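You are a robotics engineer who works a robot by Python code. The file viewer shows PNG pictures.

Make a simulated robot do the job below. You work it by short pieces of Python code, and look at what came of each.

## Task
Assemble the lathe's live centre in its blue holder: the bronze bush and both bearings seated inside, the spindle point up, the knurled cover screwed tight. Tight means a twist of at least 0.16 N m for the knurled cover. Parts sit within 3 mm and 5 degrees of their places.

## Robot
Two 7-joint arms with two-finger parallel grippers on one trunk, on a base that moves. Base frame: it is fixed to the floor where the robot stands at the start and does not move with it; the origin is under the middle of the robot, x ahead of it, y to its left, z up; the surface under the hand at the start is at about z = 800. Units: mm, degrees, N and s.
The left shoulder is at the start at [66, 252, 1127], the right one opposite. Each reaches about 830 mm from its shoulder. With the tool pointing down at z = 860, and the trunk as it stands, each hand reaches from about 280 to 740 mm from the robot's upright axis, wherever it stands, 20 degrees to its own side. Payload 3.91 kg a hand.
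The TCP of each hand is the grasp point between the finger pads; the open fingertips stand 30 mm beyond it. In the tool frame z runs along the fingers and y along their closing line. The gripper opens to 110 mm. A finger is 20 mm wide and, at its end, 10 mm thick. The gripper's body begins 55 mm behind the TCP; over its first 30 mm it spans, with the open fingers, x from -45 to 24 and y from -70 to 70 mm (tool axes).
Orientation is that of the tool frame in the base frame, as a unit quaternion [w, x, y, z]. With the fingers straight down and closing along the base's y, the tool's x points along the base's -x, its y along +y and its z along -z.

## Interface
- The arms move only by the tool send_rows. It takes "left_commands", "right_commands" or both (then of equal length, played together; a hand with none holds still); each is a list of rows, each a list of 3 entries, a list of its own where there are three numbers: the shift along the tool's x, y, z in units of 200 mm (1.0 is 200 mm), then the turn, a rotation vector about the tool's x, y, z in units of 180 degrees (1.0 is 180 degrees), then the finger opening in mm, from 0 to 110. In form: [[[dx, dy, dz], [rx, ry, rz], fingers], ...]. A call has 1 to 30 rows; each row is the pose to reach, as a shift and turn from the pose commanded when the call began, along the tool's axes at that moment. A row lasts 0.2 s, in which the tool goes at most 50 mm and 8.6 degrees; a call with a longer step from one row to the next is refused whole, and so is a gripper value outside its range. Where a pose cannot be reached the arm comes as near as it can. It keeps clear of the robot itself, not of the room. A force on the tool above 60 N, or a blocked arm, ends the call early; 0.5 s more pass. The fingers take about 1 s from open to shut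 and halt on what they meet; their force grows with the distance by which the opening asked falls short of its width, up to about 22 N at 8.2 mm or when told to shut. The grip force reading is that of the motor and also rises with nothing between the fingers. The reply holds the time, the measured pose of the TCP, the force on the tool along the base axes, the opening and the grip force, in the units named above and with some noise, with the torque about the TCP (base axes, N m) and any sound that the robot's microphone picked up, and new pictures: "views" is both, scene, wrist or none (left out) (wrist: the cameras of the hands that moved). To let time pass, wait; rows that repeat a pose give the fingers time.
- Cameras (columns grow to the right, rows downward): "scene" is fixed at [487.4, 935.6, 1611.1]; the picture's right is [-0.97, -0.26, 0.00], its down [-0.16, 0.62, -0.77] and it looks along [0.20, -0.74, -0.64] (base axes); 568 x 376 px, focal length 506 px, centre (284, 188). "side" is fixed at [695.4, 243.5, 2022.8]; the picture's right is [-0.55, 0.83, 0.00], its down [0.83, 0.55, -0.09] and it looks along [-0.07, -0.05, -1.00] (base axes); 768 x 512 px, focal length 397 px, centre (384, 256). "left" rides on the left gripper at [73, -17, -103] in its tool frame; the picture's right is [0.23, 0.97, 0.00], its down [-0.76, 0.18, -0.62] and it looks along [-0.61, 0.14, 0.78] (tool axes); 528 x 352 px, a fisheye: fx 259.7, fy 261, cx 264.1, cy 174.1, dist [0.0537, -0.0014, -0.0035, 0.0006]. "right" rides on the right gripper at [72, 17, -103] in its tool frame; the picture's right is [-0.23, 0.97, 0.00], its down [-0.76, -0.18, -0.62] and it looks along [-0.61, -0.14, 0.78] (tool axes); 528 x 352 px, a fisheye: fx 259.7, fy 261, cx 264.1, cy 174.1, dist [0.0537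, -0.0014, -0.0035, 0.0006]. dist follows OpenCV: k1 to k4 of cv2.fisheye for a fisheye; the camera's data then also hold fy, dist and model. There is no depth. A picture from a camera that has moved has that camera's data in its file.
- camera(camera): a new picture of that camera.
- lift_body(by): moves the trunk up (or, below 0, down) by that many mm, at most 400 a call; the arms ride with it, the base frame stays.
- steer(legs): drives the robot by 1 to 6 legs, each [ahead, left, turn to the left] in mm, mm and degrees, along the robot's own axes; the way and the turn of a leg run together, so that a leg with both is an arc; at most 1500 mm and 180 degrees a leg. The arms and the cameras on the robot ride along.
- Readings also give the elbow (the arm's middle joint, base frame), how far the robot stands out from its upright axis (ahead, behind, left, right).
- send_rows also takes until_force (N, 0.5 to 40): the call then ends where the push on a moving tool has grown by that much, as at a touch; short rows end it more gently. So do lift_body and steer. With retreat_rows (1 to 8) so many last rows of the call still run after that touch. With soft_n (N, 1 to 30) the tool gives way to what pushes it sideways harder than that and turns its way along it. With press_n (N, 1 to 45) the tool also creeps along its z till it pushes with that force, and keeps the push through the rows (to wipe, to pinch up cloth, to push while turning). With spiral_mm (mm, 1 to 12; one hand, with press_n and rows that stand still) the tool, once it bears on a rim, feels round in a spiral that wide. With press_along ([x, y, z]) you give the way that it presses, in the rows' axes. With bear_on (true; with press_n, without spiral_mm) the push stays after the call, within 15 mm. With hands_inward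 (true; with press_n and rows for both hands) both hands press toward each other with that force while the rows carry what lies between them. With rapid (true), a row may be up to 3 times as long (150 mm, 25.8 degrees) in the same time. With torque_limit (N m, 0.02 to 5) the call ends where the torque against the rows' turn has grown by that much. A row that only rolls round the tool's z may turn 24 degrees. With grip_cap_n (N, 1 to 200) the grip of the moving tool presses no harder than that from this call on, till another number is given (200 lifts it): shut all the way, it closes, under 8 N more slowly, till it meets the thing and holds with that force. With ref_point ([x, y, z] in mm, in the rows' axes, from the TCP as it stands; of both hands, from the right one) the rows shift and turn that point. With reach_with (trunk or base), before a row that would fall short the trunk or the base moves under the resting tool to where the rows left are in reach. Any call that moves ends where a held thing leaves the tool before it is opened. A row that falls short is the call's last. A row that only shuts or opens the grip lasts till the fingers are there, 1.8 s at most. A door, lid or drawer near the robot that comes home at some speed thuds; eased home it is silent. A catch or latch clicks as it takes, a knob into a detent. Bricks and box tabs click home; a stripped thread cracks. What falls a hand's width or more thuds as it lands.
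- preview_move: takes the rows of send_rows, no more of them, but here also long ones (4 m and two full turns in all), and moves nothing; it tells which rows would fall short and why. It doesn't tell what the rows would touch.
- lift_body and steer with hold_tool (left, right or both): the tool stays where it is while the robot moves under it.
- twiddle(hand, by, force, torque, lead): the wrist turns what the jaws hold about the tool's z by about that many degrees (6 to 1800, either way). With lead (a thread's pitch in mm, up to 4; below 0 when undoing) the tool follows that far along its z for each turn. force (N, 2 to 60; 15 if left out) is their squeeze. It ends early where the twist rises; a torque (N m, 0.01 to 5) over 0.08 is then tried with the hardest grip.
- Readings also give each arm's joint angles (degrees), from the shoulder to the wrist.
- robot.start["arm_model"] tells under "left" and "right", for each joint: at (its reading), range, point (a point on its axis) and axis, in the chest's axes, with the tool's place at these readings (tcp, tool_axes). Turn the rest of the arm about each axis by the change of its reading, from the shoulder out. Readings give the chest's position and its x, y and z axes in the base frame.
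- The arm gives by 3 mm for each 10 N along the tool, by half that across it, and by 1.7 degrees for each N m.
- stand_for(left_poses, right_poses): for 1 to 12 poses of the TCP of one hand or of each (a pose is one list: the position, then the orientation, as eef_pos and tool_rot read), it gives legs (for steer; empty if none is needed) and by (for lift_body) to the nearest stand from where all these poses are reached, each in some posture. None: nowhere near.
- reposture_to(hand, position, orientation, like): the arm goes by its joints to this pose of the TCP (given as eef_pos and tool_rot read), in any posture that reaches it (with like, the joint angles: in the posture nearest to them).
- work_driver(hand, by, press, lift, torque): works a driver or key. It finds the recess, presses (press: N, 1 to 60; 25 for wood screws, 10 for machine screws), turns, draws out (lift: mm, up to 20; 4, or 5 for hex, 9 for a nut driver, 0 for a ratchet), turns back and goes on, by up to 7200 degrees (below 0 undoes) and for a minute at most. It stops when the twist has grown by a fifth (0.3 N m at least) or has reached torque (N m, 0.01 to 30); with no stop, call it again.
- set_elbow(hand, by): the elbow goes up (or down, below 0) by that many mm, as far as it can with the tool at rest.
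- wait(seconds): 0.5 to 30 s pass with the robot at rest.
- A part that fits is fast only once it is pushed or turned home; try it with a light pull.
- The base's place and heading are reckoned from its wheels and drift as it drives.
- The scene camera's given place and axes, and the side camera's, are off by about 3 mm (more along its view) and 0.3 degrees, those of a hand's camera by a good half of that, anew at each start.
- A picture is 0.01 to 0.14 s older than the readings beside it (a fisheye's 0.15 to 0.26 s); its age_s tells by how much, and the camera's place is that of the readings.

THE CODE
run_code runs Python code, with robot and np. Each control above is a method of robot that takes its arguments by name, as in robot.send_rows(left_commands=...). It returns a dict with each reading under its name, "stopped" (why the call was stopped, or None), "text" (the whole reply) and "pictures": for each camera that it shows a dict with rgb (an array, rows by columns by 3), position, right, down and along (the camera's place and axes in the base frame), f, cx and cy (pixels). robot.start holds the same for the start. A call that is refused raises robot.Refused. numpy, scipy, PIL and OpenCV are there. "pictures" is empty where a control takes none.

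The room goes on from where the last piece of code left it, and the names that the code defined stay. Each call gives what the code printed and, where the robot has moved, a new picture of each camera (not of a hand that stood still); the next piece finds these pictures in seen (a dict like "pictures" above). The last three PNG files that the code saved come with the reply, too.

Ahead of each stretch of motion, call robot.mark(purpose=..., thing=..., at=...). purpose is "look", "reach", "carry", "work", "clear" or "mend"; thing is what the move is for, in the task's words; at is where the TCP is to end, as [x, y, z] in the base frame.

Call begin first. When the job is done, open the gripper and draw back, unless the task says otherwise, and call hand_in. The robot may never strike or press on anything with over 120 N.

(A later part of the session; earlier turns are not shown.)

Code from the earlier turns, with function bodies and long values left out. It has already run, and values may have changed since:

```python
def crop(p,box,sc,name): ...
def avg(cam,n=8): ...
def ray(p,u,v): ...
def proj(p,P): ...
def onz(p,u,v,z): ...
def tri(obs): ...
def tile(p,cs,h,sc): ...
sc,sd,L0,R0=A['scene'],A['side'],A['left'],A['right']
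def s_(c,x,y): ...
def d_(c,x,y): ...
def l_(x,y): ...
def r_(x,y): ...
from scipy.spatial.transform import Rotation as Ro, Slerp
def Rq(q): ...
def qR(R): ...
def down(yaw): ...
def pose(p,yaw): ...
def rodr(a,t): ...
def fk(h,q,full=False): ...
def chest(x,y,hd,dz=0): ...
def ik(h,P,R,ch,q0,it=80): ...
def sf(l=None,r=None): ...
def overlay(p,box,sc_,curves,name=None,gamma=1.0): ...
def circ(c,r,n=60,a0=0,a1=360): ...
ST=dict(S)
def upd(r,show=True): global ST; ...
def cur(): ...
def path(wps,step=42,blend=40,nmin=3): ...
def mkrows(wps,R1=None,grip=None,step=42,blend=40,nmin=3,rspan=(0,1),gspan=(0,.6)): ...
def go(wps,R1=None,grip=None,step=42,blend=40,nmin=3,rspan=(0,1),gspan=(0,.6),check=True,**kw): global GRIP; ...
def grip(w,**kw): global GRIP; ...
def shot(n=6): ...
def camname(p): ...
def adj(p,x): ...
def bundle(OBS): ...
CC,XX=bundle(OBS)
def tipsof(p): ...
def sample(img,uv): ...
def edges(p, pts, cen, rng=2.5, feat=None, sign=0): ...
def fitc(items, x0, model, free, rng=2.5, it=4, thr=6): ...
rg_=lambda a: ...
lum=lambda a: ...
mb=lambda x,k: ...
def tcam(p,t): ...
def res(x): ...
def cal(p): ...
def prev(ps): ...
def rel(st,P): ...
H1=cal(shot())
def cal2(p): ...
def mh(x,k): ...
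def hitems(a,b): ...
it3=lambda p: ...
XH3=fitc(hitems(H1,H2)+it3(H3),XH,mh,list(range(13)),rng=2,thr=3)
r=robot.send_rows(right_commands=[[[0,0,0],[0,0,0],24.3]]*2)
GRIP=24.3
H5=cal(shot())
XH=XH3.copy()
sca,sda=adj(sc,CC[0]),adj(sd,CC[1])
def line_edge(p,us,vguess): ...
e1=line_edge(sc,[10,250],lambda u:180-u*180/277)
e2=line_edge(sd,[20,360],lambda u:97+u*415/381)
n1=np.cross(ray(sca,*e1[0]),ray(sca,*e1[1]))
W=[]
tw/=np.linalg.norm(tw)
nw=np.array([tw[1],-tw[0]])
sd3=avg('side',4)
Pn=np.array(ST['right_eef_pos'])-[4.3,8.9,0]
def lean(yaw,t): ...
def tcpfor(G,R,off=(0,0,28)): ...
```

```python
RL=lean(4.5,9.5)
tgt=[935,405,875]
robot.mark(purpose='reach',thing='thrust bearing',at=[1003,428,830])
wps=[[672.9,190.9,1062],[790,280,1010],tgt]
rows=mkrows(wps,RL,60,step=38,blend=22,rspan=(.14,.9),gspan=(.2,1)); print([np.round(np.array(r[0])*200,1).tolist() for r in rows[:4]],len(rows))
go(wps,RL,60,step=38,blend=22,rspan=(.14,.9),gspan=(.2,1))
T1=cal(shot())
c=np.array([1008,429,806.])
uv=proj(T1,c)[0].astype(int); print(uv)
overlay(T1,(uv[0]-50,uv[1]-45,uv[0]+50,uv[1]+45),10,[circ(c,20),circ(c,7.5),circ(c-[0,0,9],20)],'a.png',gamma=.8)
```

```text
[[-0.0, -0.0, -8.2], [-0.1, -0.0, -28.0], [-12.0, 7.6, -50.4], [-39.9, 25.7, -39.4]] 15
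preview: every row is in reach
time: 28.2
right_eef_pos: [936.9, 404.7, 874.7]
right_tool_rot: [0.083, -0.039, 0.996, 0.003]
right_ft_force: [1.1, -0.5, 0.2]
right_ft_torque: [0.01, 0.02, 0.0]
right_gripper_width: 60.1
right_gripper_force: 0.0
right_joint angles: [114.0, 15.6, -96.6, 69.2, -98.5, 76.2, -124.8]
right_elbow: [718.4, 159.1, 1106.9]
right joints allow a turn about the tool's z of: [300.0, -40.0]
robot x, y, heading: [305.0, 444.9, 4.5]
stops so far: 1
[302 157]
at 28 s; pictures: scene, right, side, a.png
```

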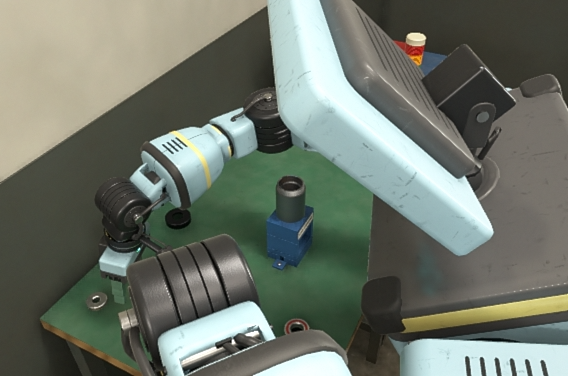

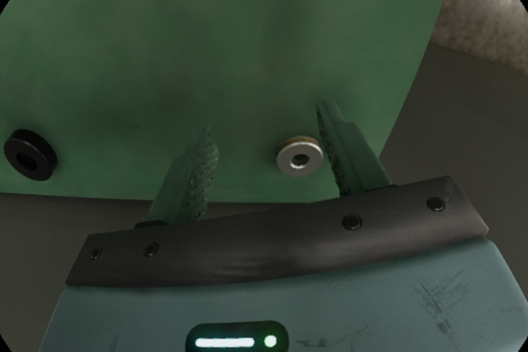

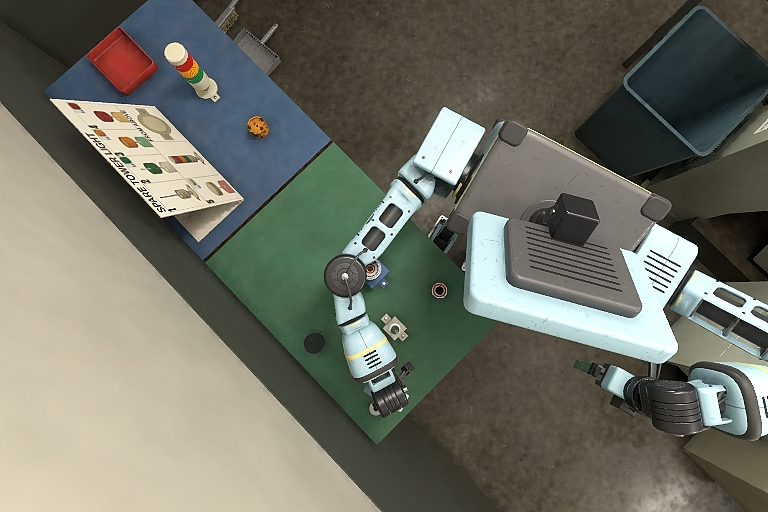

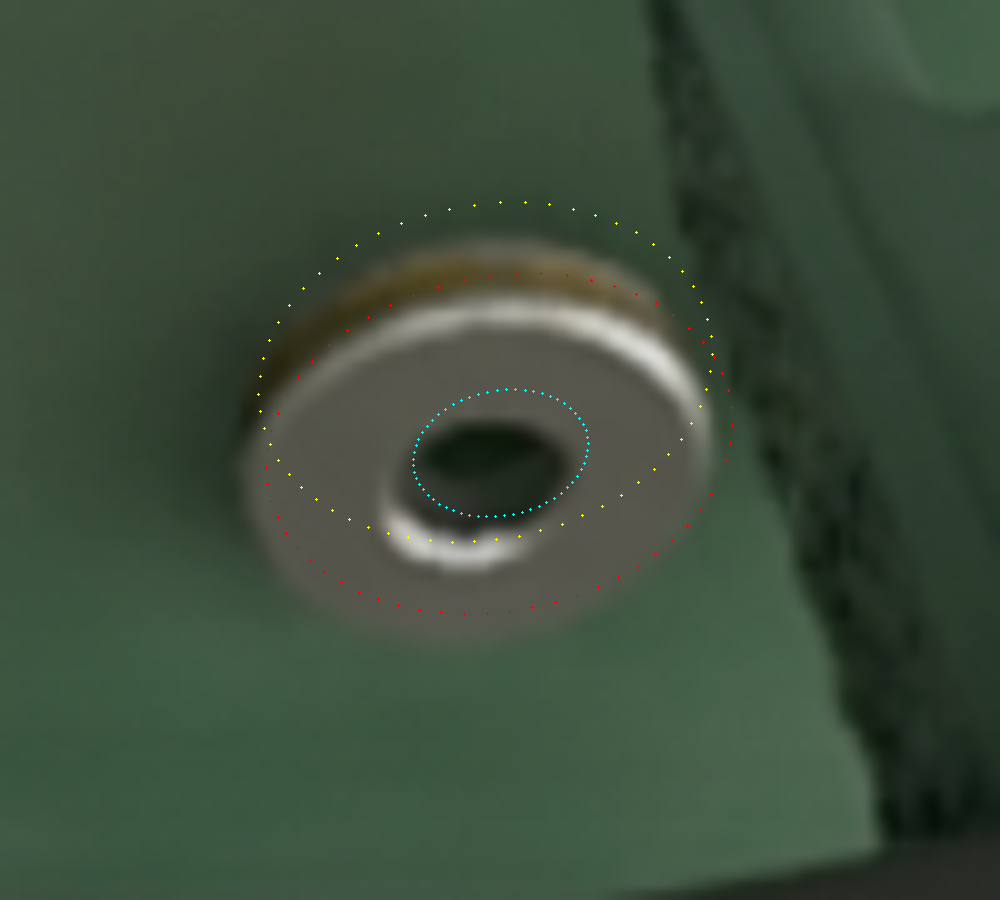

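```python
grn=lambda a:(a[...,0]+a[...,2])/2-a[...,1]
def mt(x,k): return {'top':(np.array(x[:3]),x[3]),'bot':(np.array([x[0],x[1],x[2]-x[4]]),x[3]),'in':(np.array(x[:3]),x[5])}[k]
c=onz(T1,252+47.6,112+47.8,807.5)
tit=lambda p:[(p,'top',-65,100,rg_,-1),(p,'top',125,280,lum,-1),(p,'bot',160,230,rg_,-1)]
xt=fitc(tit(T1),[*c,20,7,7.5],mt,[0,1,3,4],thr=2)
G=np.array([xt[0],xt[1],824]); tgt=tcpfor(G,RL)
robot.mark(purpose='reach',thing='thrust bearing',at=tgt.tolist())
go([tgt+[-12,-4,12],tgt],RL,56,step=25,blend=12)
T2=cal(shot())
overlay(T2,(200,55,330,165),9,[circ(*mt(xt,k)) for k in('top','in','bot')],'a.png',gamma=.8)
```

```text
fit [1009.33  426.79  807.5    20.16    6.44    7.5 ] rms 0.28 n 96
preview: every row is in reach
time: 29.8
right_eef_pos: [1003.1, 428.5, 851.1]
right_tool_rot: [0.083, -0.04, 0.996, 0.004]
right_ft_force: [0.2, -0.1, 0.1]
right_ft_torque: [0.01, 0.01, -0.01]
right_gripper_width: 55.9
right_gripper_force: 0.1
right_joint angles: [110.1, -2.5, -94.4, 29.9, -95.4, 73.5, -146.4]
right_elbow: [710.8, 267.1, 1085.9]
right joints allow a turn about the tool's z of: [320.0, -20.0]
robot x, y, heading: [305.0, 444.9, 4.5]
stops so far: 1
at 30 s; pictures: scene, right, side, a.png
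```

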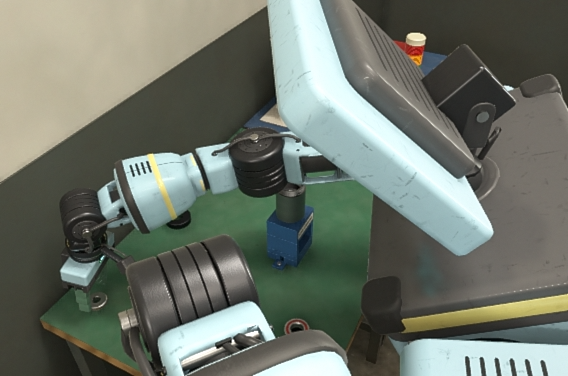

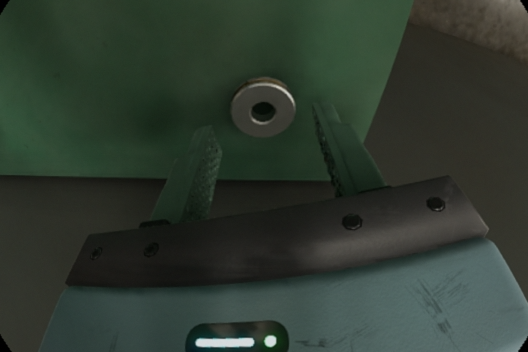

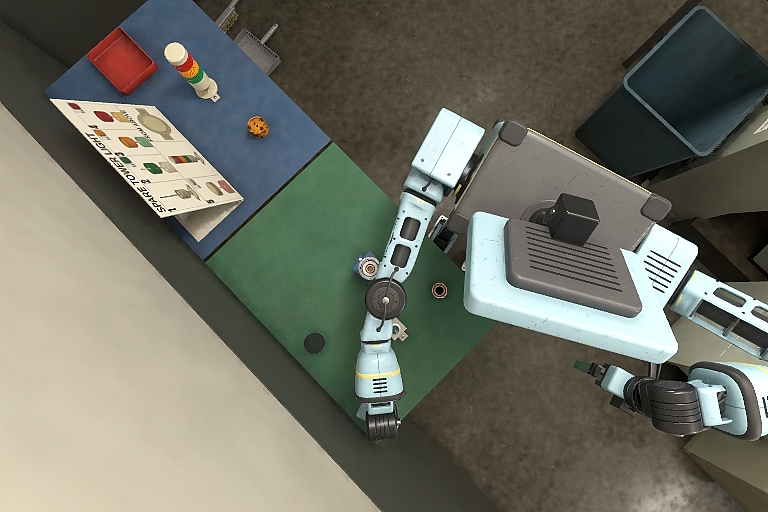

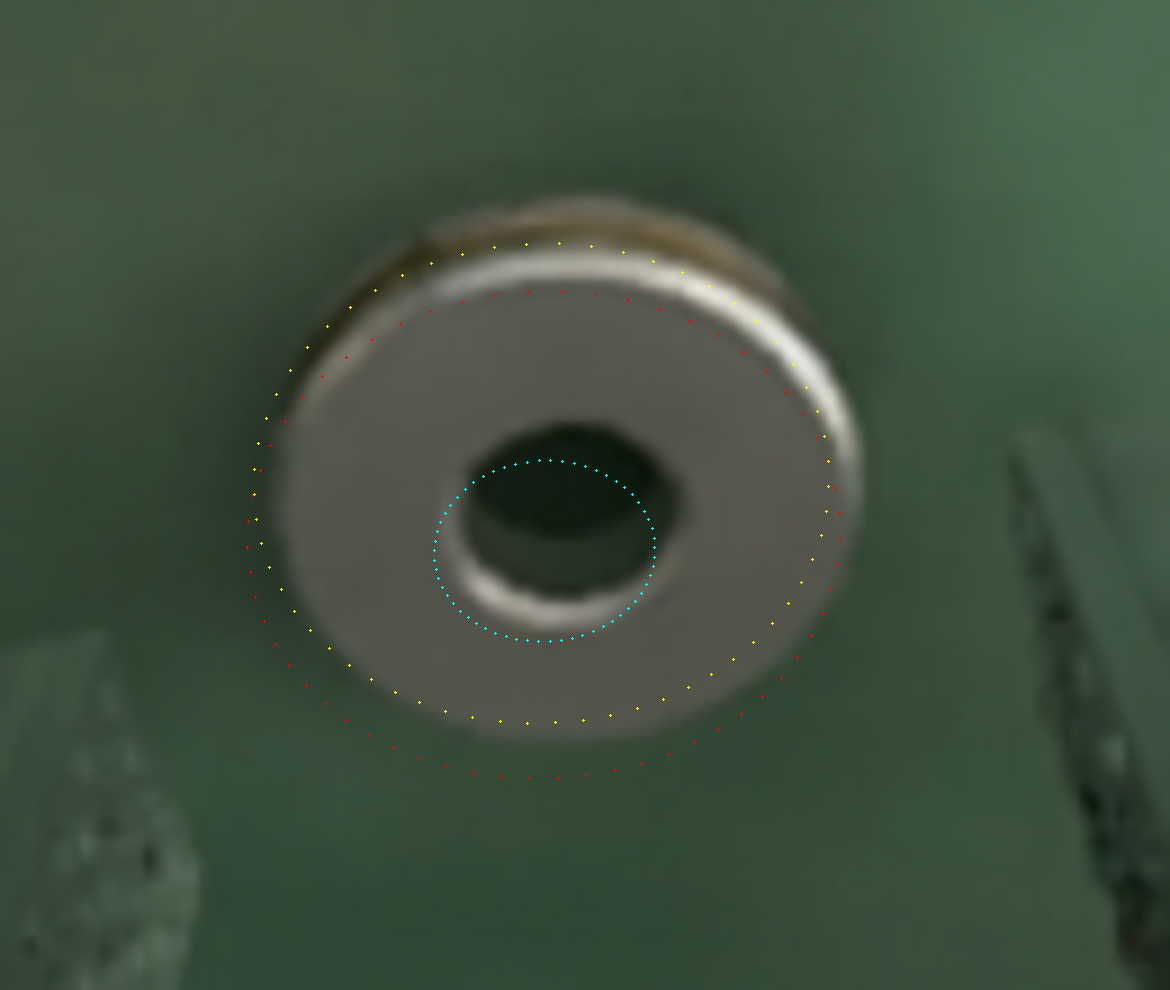

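```python
upd(robot.wait(seconds=.5))
T3=cal(shot())
for p,uv in ((T1,(299.6,159.8)),(T2,(263.3,110)),(T3,(263.3,110))):
    for z in (805,808,811):
        c=onz(p,*uv,z); x=fitc(tit(p),[*c,20,7,7.5],mt,[0,1,3,4],thr=2)
    q=p['raw']; print(q['R'].inv().apply(q['position']-q['P']))
xt=fitc(tit(T1)+tit(T3),x,mt,[0,1,2,3,4],thr=2,it=5)
overlay(T3,(200,55,330,165),9,[circ(*mt(xt,k)) for k in('top','in','bot')],'a.png',gamma=.8)
sc3=avg('scene',4); crop(sc3,(60,265,125,325),14,'c.png')
```

```text
time: 30.3
right_eef_pos: [1003.1, 428.2, 850.9]
right_tool_rot: [0.083, -0.04, 0.996, 0.003]
right_ft_force: [-0.8, -0.7, 0.6]
right_mean force: [0.23, -0.01, -0.58]
right_ft_torque: [-0.02, -0.01, -0.01]
right_gripper_width: 55.9
right_gripper_force: 0.0
right_joint angles: [110.1, -2.4, -94.5, 30.2, -95.5, 73.5, -146.2]
right_elbow: [710.8, 267.1, 1085.9]
robot x, y, heading: [305.0, 444.9, 4.5]
stops so far: 1
fit [1011.88  427.    805.     20.47    6.63    7.5 ] rms 0.28 n 96
fit [1008.83  426.77  808.     20.09    6.5     7.5 ] rms 0.29 n 96
fit [1005.75  426.49  811.     19.7     6.28    7.5 ] rms 0.28 n 96
[  74.33730177   18.67112506 -102.72859706]
fit [1008.05  428.6   805.     20.11    6.84    7.5 ] rms 0.33 n 95
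fit [1006.    428.82  808.     19.66    6.55    7.5 ] rms 0.33 n 95
fit [1003.97  429.01  811.     19.22    6.46    7.5 ] rms 0.34 n 95
[  72.12320981   16.05371841 -103.14378669]
fit [1008.54  427.41  805.     20.24    6.92    7.5 ] rms 0.31 n 96
fit [1006.53  427.65  808.     19.78    6.86    7.5 ] rms 0.35 n 96
fit [1004.49  427.89  811.     19.37    6.54    7.5 ] rms 0.36 n 74
[  72.22783449   16.06773978 -103.08514763]
fit [1003.73  427.69  812.24   19.17    6.27    7.5 ] rms 0.68 n 179
at 30 s; pictures: scene, side, a.png, c.png
```

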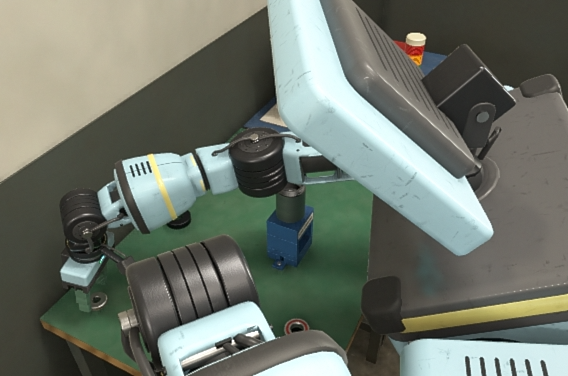

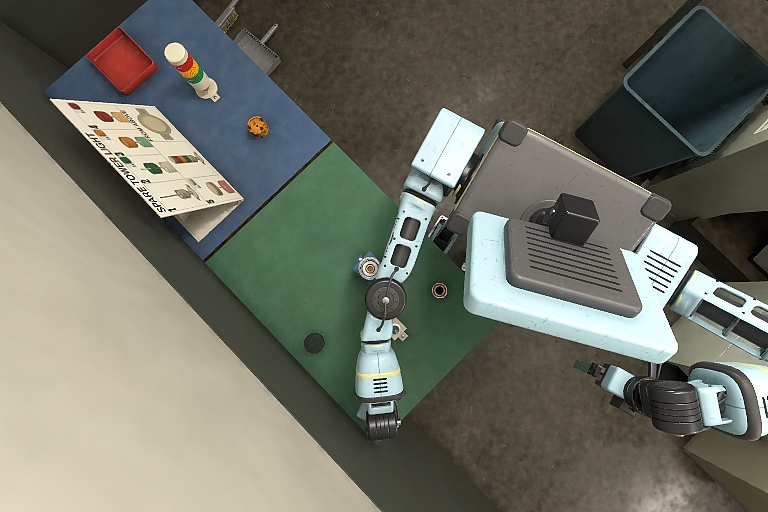

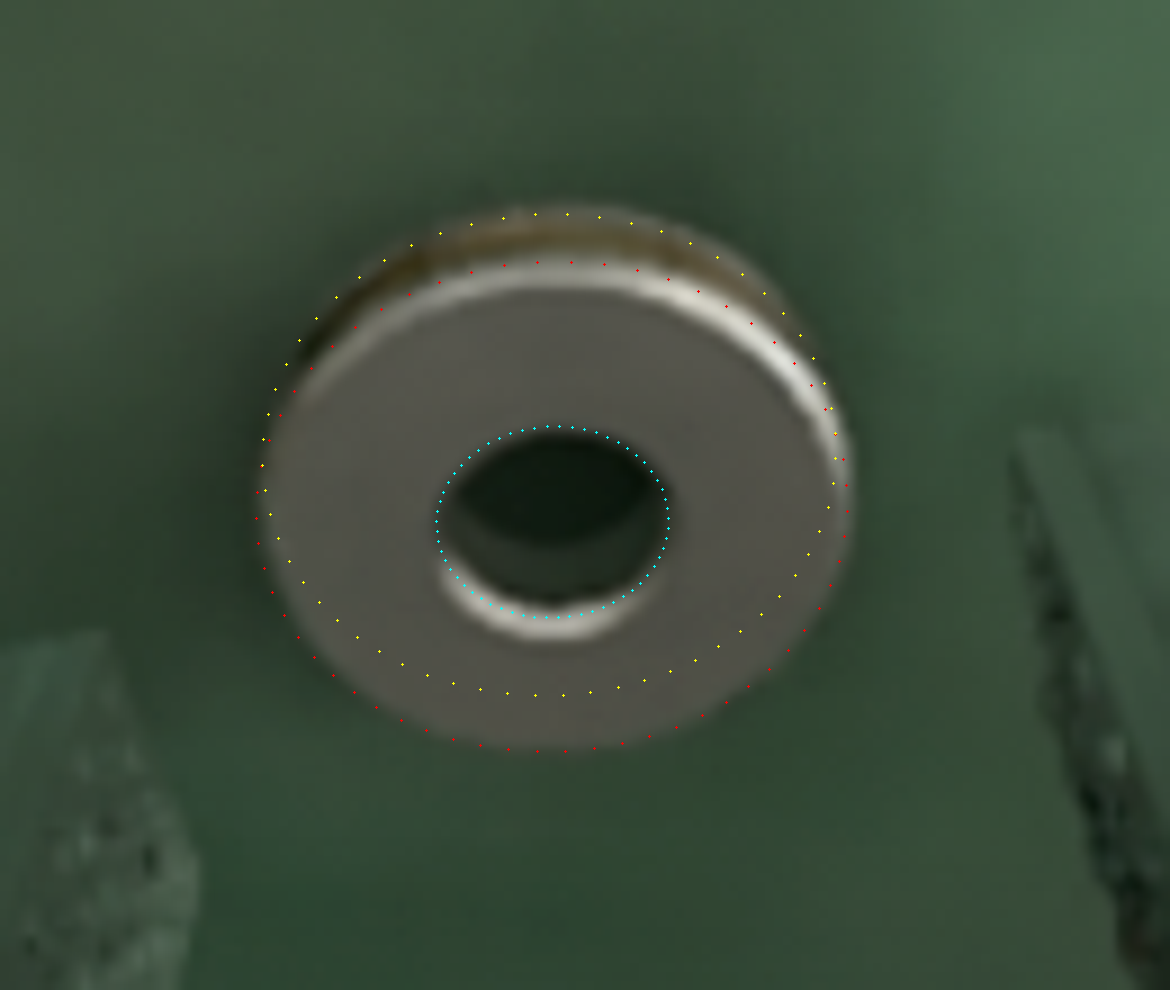

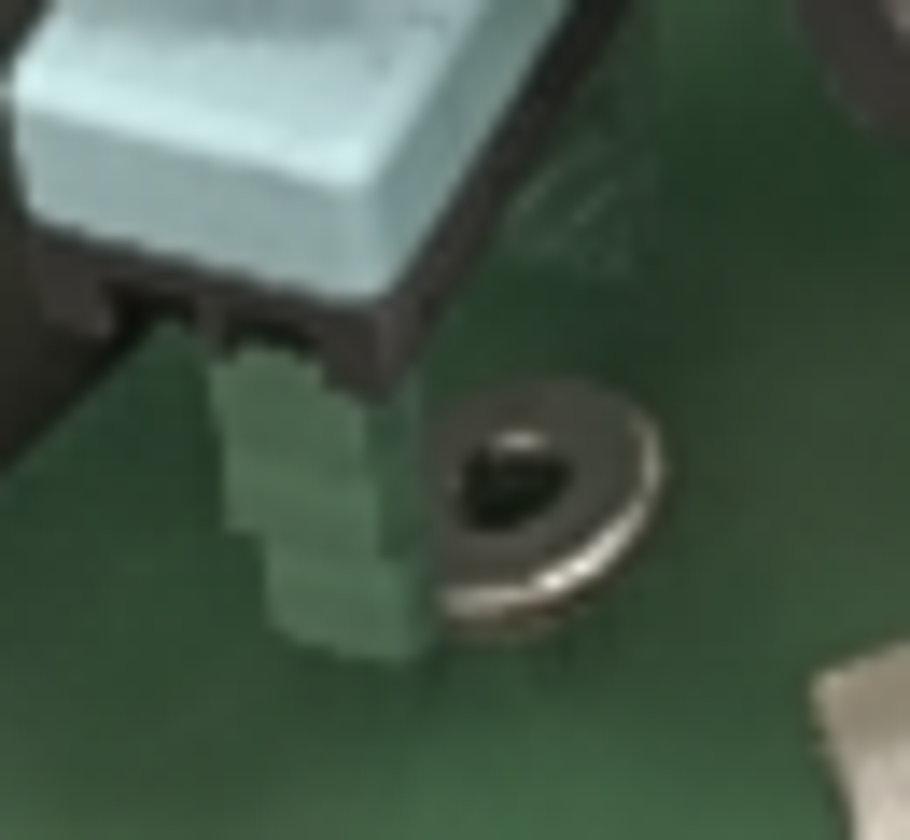

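```python
tgt=tcpfor([1007.3,427.5,801.5],RL,(0,0,30))
robot.mark(purpose='reach',thing='thrust bearing',at=tgt.tolist())
go([tgt],RL,52,step=5,until_force=3)
T4=cal(shot())
overlay(T4,(200,65,330,175),9,tipsof(T4)+[circ([1007.5,427.5,806.5],20)],'a.png',gamma=.8)
for z in (804,806.5,809):
    c=onz(T4,*proj(T4,[1007.5,427.5,806.5])[0],z); x=fitc(tit(T4),[*c,20,7,7.5],mt,[0,1,3,4],thr=2)
print(T4['P']+T4['R'].apply([0,0,30]))
sc3=avg('scene',4); crop(sc3,(60,265,125,325),14,'c.png')
```

```text
preview: every row is in reach
time: 31.9
right_eef_pos: [1004.4, 427.0, 833.6]
right_tool_rot: [0.084, -0.04, 0.996, 0.003]
right_ft_force: [0.6, -0.1, -0.8]
right_ft_torque: [0.01, 0.01, 0.01]
right_gripper_width: 52.0
right_gripper_force: 0.2
right_joint angles: [108.3, -4.2, -94.7, 26.0, -95.6, 71.8, -148.3]
right_elbow: [706.8, 274.4, 1075.2]
right joints allow a turn about the tool's z of: [320.0, -20.0]
robot x, y, heading: [305.0, 444.9, 4.5]
stops so far: 1
fit [1009.95  426.42  804.     20.44    6.7     7.5 ] rms 0.45 n 96
fit [1008.    426.65  806.5    20.01    6.55    7.5 ] rms 0.44 n 96
fit [1006.04  426.87  809.     19.58    6.34    7.5 ] rms 0.46 n 95
[1009.40922872  427.3806208   804.02361152]
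at 32 s; pictures: scene, right, side, a.png, c.png
```

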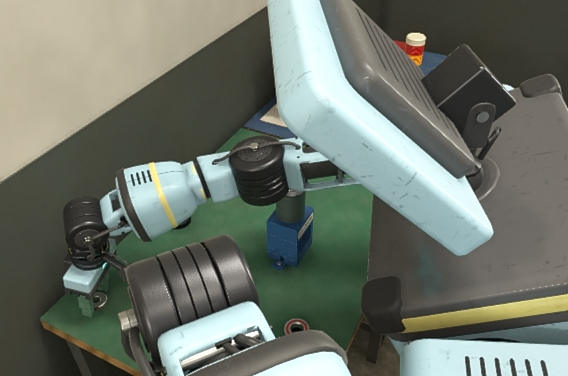

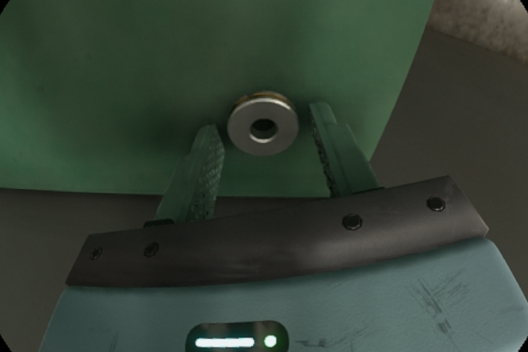

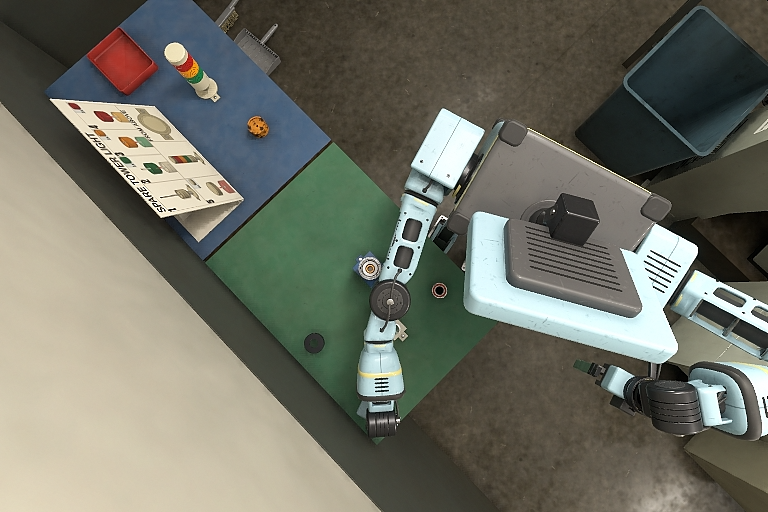

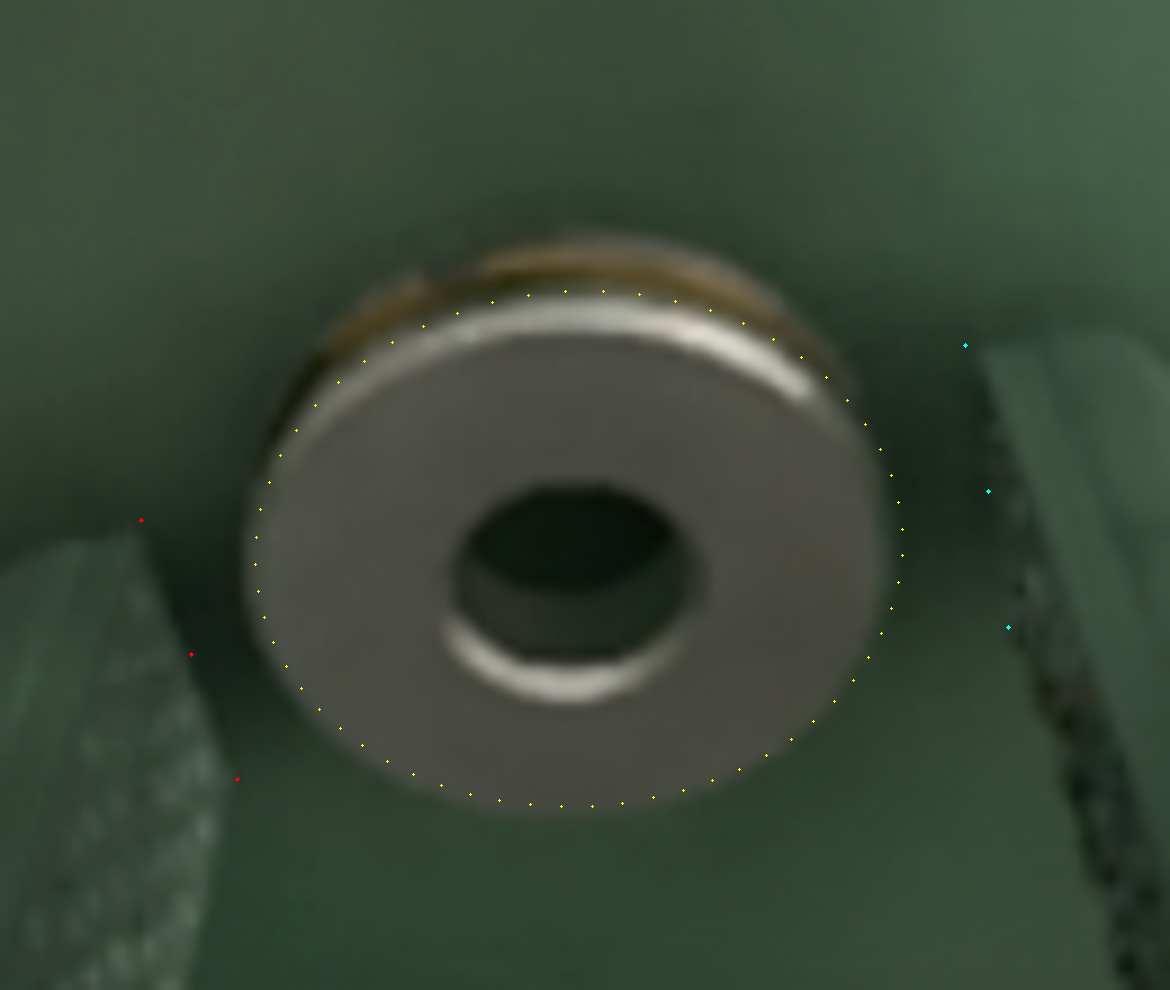

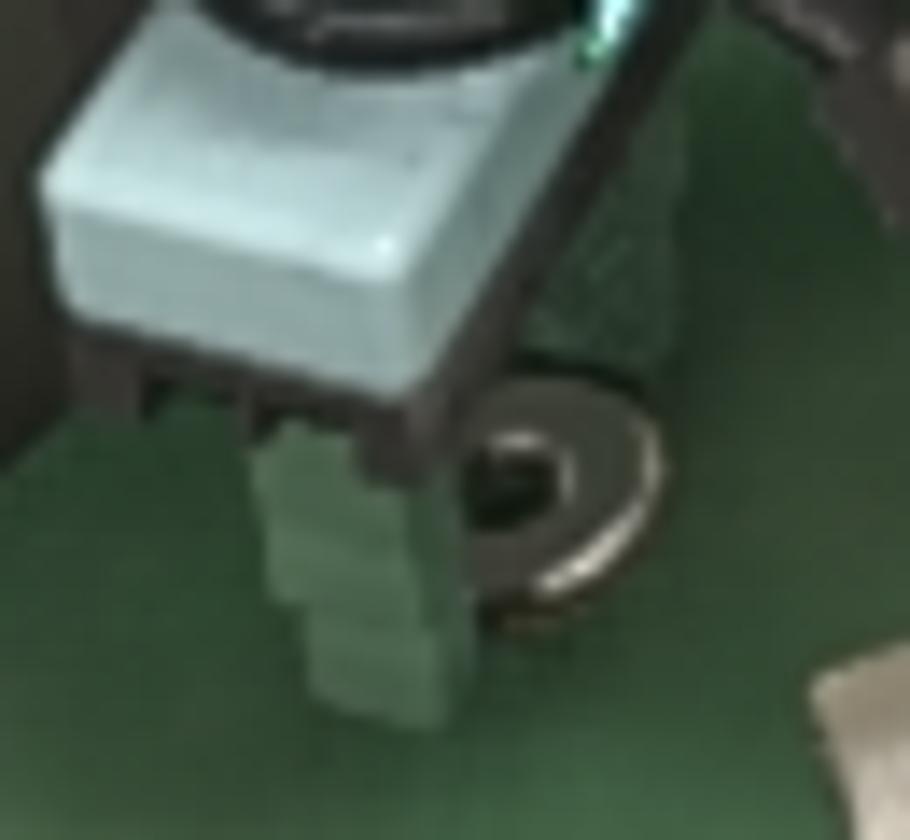

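```python
tgt=tcpfor([1008.2,426.8,801.2],RL,(0,0,30))
robot.mark(purpose='reach',thing='thrust bearing',at=tgt.tolist())
go([tgt],None,None,step=2,nmin=2,until_force=3,check=False)
tipz=(cur()[0]+cur()[1].apply([0,0,30])); print(tipz)
if tipz[2]<802.6 and not ST['stopped']:
    grip(0)
T5=cal(shot())
overlay(T5,(200,65,330,175),9,tipsof(T5)+[circ([1007.5,427.5,806.5],20)],'a.png',gamma=.8)
print(T5['P']+T5['R'].apply([0,0,30]))
```

```text
time: 33.1
right_eef_pos: [1002.3, 425.9, 830.9]
right_tool_rot: [0.083, -0.039, 0.996, 0.003]
right_ft_force: [-0.1, 0.4, -0.4]
right_ft_torque: [0.02, -0.01, 0.05]
right_gripper_width: 52.0
right_gripper_force: 0.1
right_joint angles: [108.1, -3.6, -94.8, 27.2, -95.8, 71.6, -147.6]
right_elbow: [707.1, 271.2, 1070.9]
right joints allow a turn about the tool's z of: [320.0, -20.0]
robot x, y, heading: [305.0, 444.9, 4.5]
stops so far: 1
stopped in row 2 (right hand): the force on the tool changed by as much as was asked; the commanded pose now lies on the row's line, as far along as the tool got
[1007.25090636  426.2733376   801.31370004]
[1007.25090636  426.2733376   801.31370004]
at 33 s; pictures: scene, side, a.png
```

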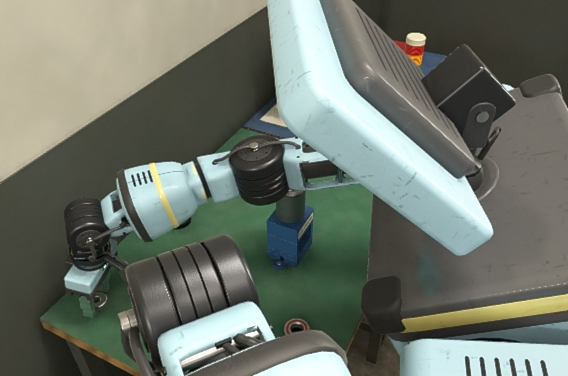

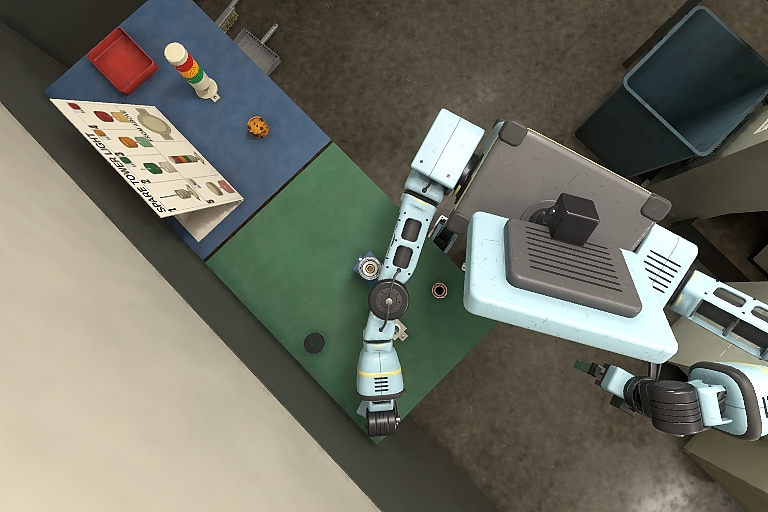

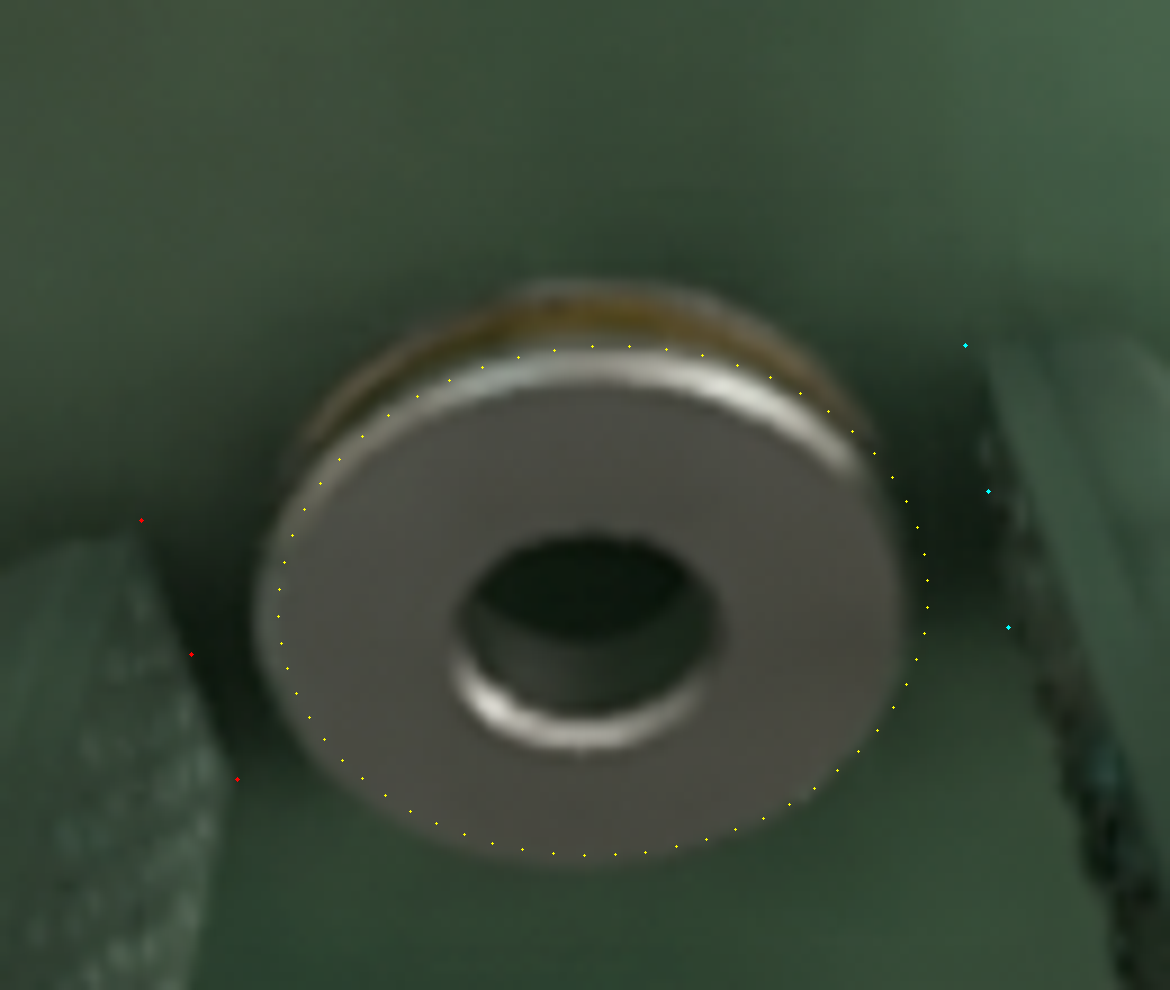

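```python
grip(0)
T6=cal(shot())
overlay(T6,(200,65,330,175),9,tipsof(T6),'a.png',gamma=.8)
for z in (805,807,809):
    c=onz(T6,264.5,132.5,z); x=fitc(tit(T6),[*c,20,7,7.5],mt,[0,1,3,4],thr=2); print(T6['R'].inv().apply(x[:3]-T6['P']))
```

```text
time: 34.1
right_eef_pos: [1002.6, 426.6, 831.4]
right_tool_rot: [0.083, -0.039, 0.996, 0.003]
right_ft_force: [0.3, -0.6, 0.4]
right_mean force: [-0.29, 0.05, 0.24]
right_ft_torque: [-0.02, -0.02, 0.02]
right_gripper_width: 39.2
right_gripper_force: 21.5
right_joint angles: [108.1, -3.7, -94.8, 27.2, -95.8, 71.6, -147.6]
right_elbow: [707.1, 271.2, 1070.9]
right joints allow a turn about the tool's z of: [320.0, -20.0]
robot x, y, heading: [305.0, 444.9, 4.5]
stops so far: 1
fit [1010.02  426.66  805.     20.64    6.66    7.5 ] rms 0.46 n 90
[-2.93053018 -0.51011106 27.26118258]
fit [1008.38  426.81  807.     20.26    6.55    7.5 ] rms 0.42 n 89
[-1.65909545 -0.22754982 25.01971213]
fit [1006.73  426.94  809.     19.88    6.46    7.5 ] rms 0.45 n 91
[-0.38397753  0.0298315  22.7776363 ]
at 34 s; pictures: scene, right, side, a.png
```

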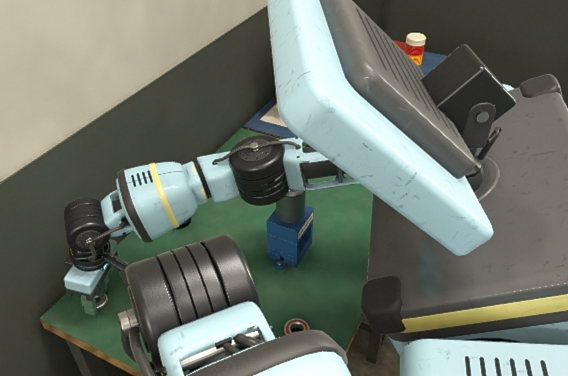

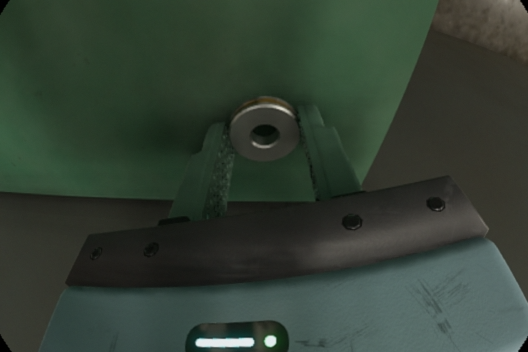

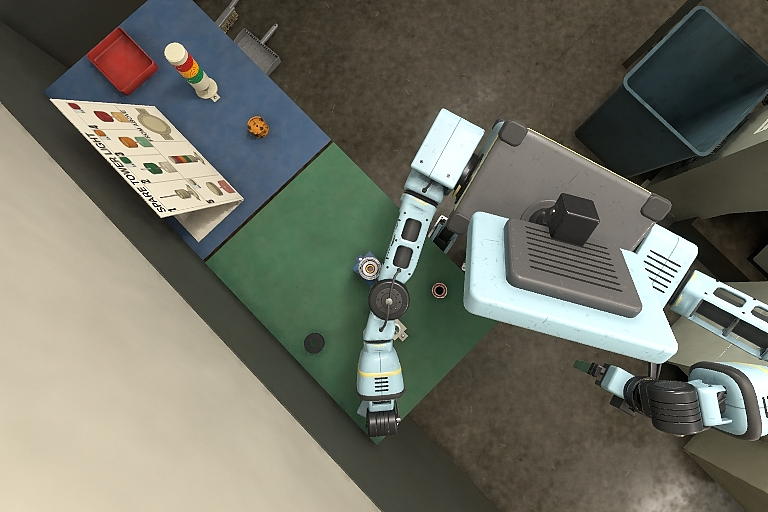

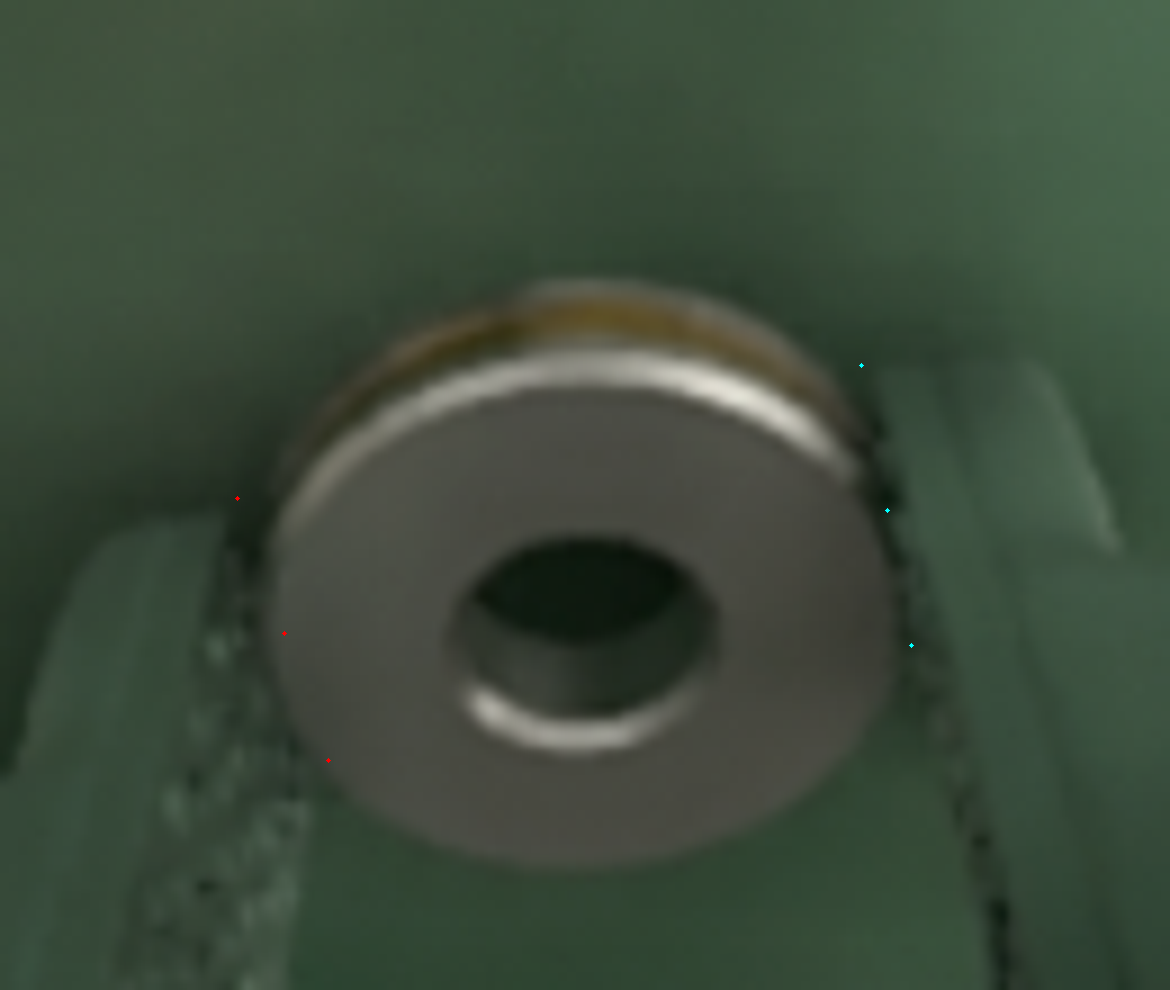

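```python
OT=np.array([-1.0,-0.1,23.9])
tgt=tcpfor([673.4,191.0,1004],RL,OT)
robot.mark(purpose='carry',thing='thrust bearing',at=tgt.tolist())
P0,_=cur()
def go2(wps,R1=None,grip=None,tail=(.25,),**kw):
    # as go, but eases in over the last millimetres so the hand is at rest for the picture
    global GRIP
    mk={k:kw.pop(k) for k in ('step','blend','nmin','rspan','gspan') if k in kw}
    rows=mkrows(wps,R1,grip,**mk); a,b=rows[-2],rows[-1]
    rows=rows[:-1]+[[(np.array(b[0])*(1-t)+np.array(a[0])*t).tolist(),b[1],b[2]] for t in tail]+[b]
    t=robot.preview_move(right_commands=rows)['text']; print('preview:',t[:300],len(rows))
    assert 'every row' in t
    r=robot.send_rows(right_commands=rows,**kw); GRIP=rows[-1][2]; return upd(r)
go2([P0+[-4,-1,45],[800,275,1030],tgt+[0,0,32],tgt],RL,None,step=38,blend=25,tail=(.35,.05))
T7=cal(shot())
cs=[circ(*mh(XH,k)) for k in ('rim','sh')]
overlay(T7,(195,50,335,190),8,cs+[circ(T7['P']+T7['R'].apply(OT),20)],'a.png',gamma=.7)
sc3=avg('scene',4); crop(sc3,(262,145,322,215),12,'c.png')
```

```text
preview: every row is in reach 19
time: 38.2
right_eef_pos: [667.9, 189.4, 1026.0]
right_tool_rot: [0.083, -0.039, 0.996, 0.003]
right_ft_force: [-1.0, 0.5, -1.0]
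right_ft_torque: [0.01, -0.02, 0.0]
right_gripper_width: 39.2
right_gripper_force: 21.9
right_joint angles: [131.4, 72.0, -85.1, 142.7, -81.9, 94.4, -109.1]
right_elbow: [537.1, -99.3, 1164.1]
right joints allow a turn about the tool's z of: [280.0, -60.0]
robot x, y, heading: [305.0, 444.9, 4.5]
stops so far: 1
at 38 s; pictures: scene, right, side, a.png, c.png
```

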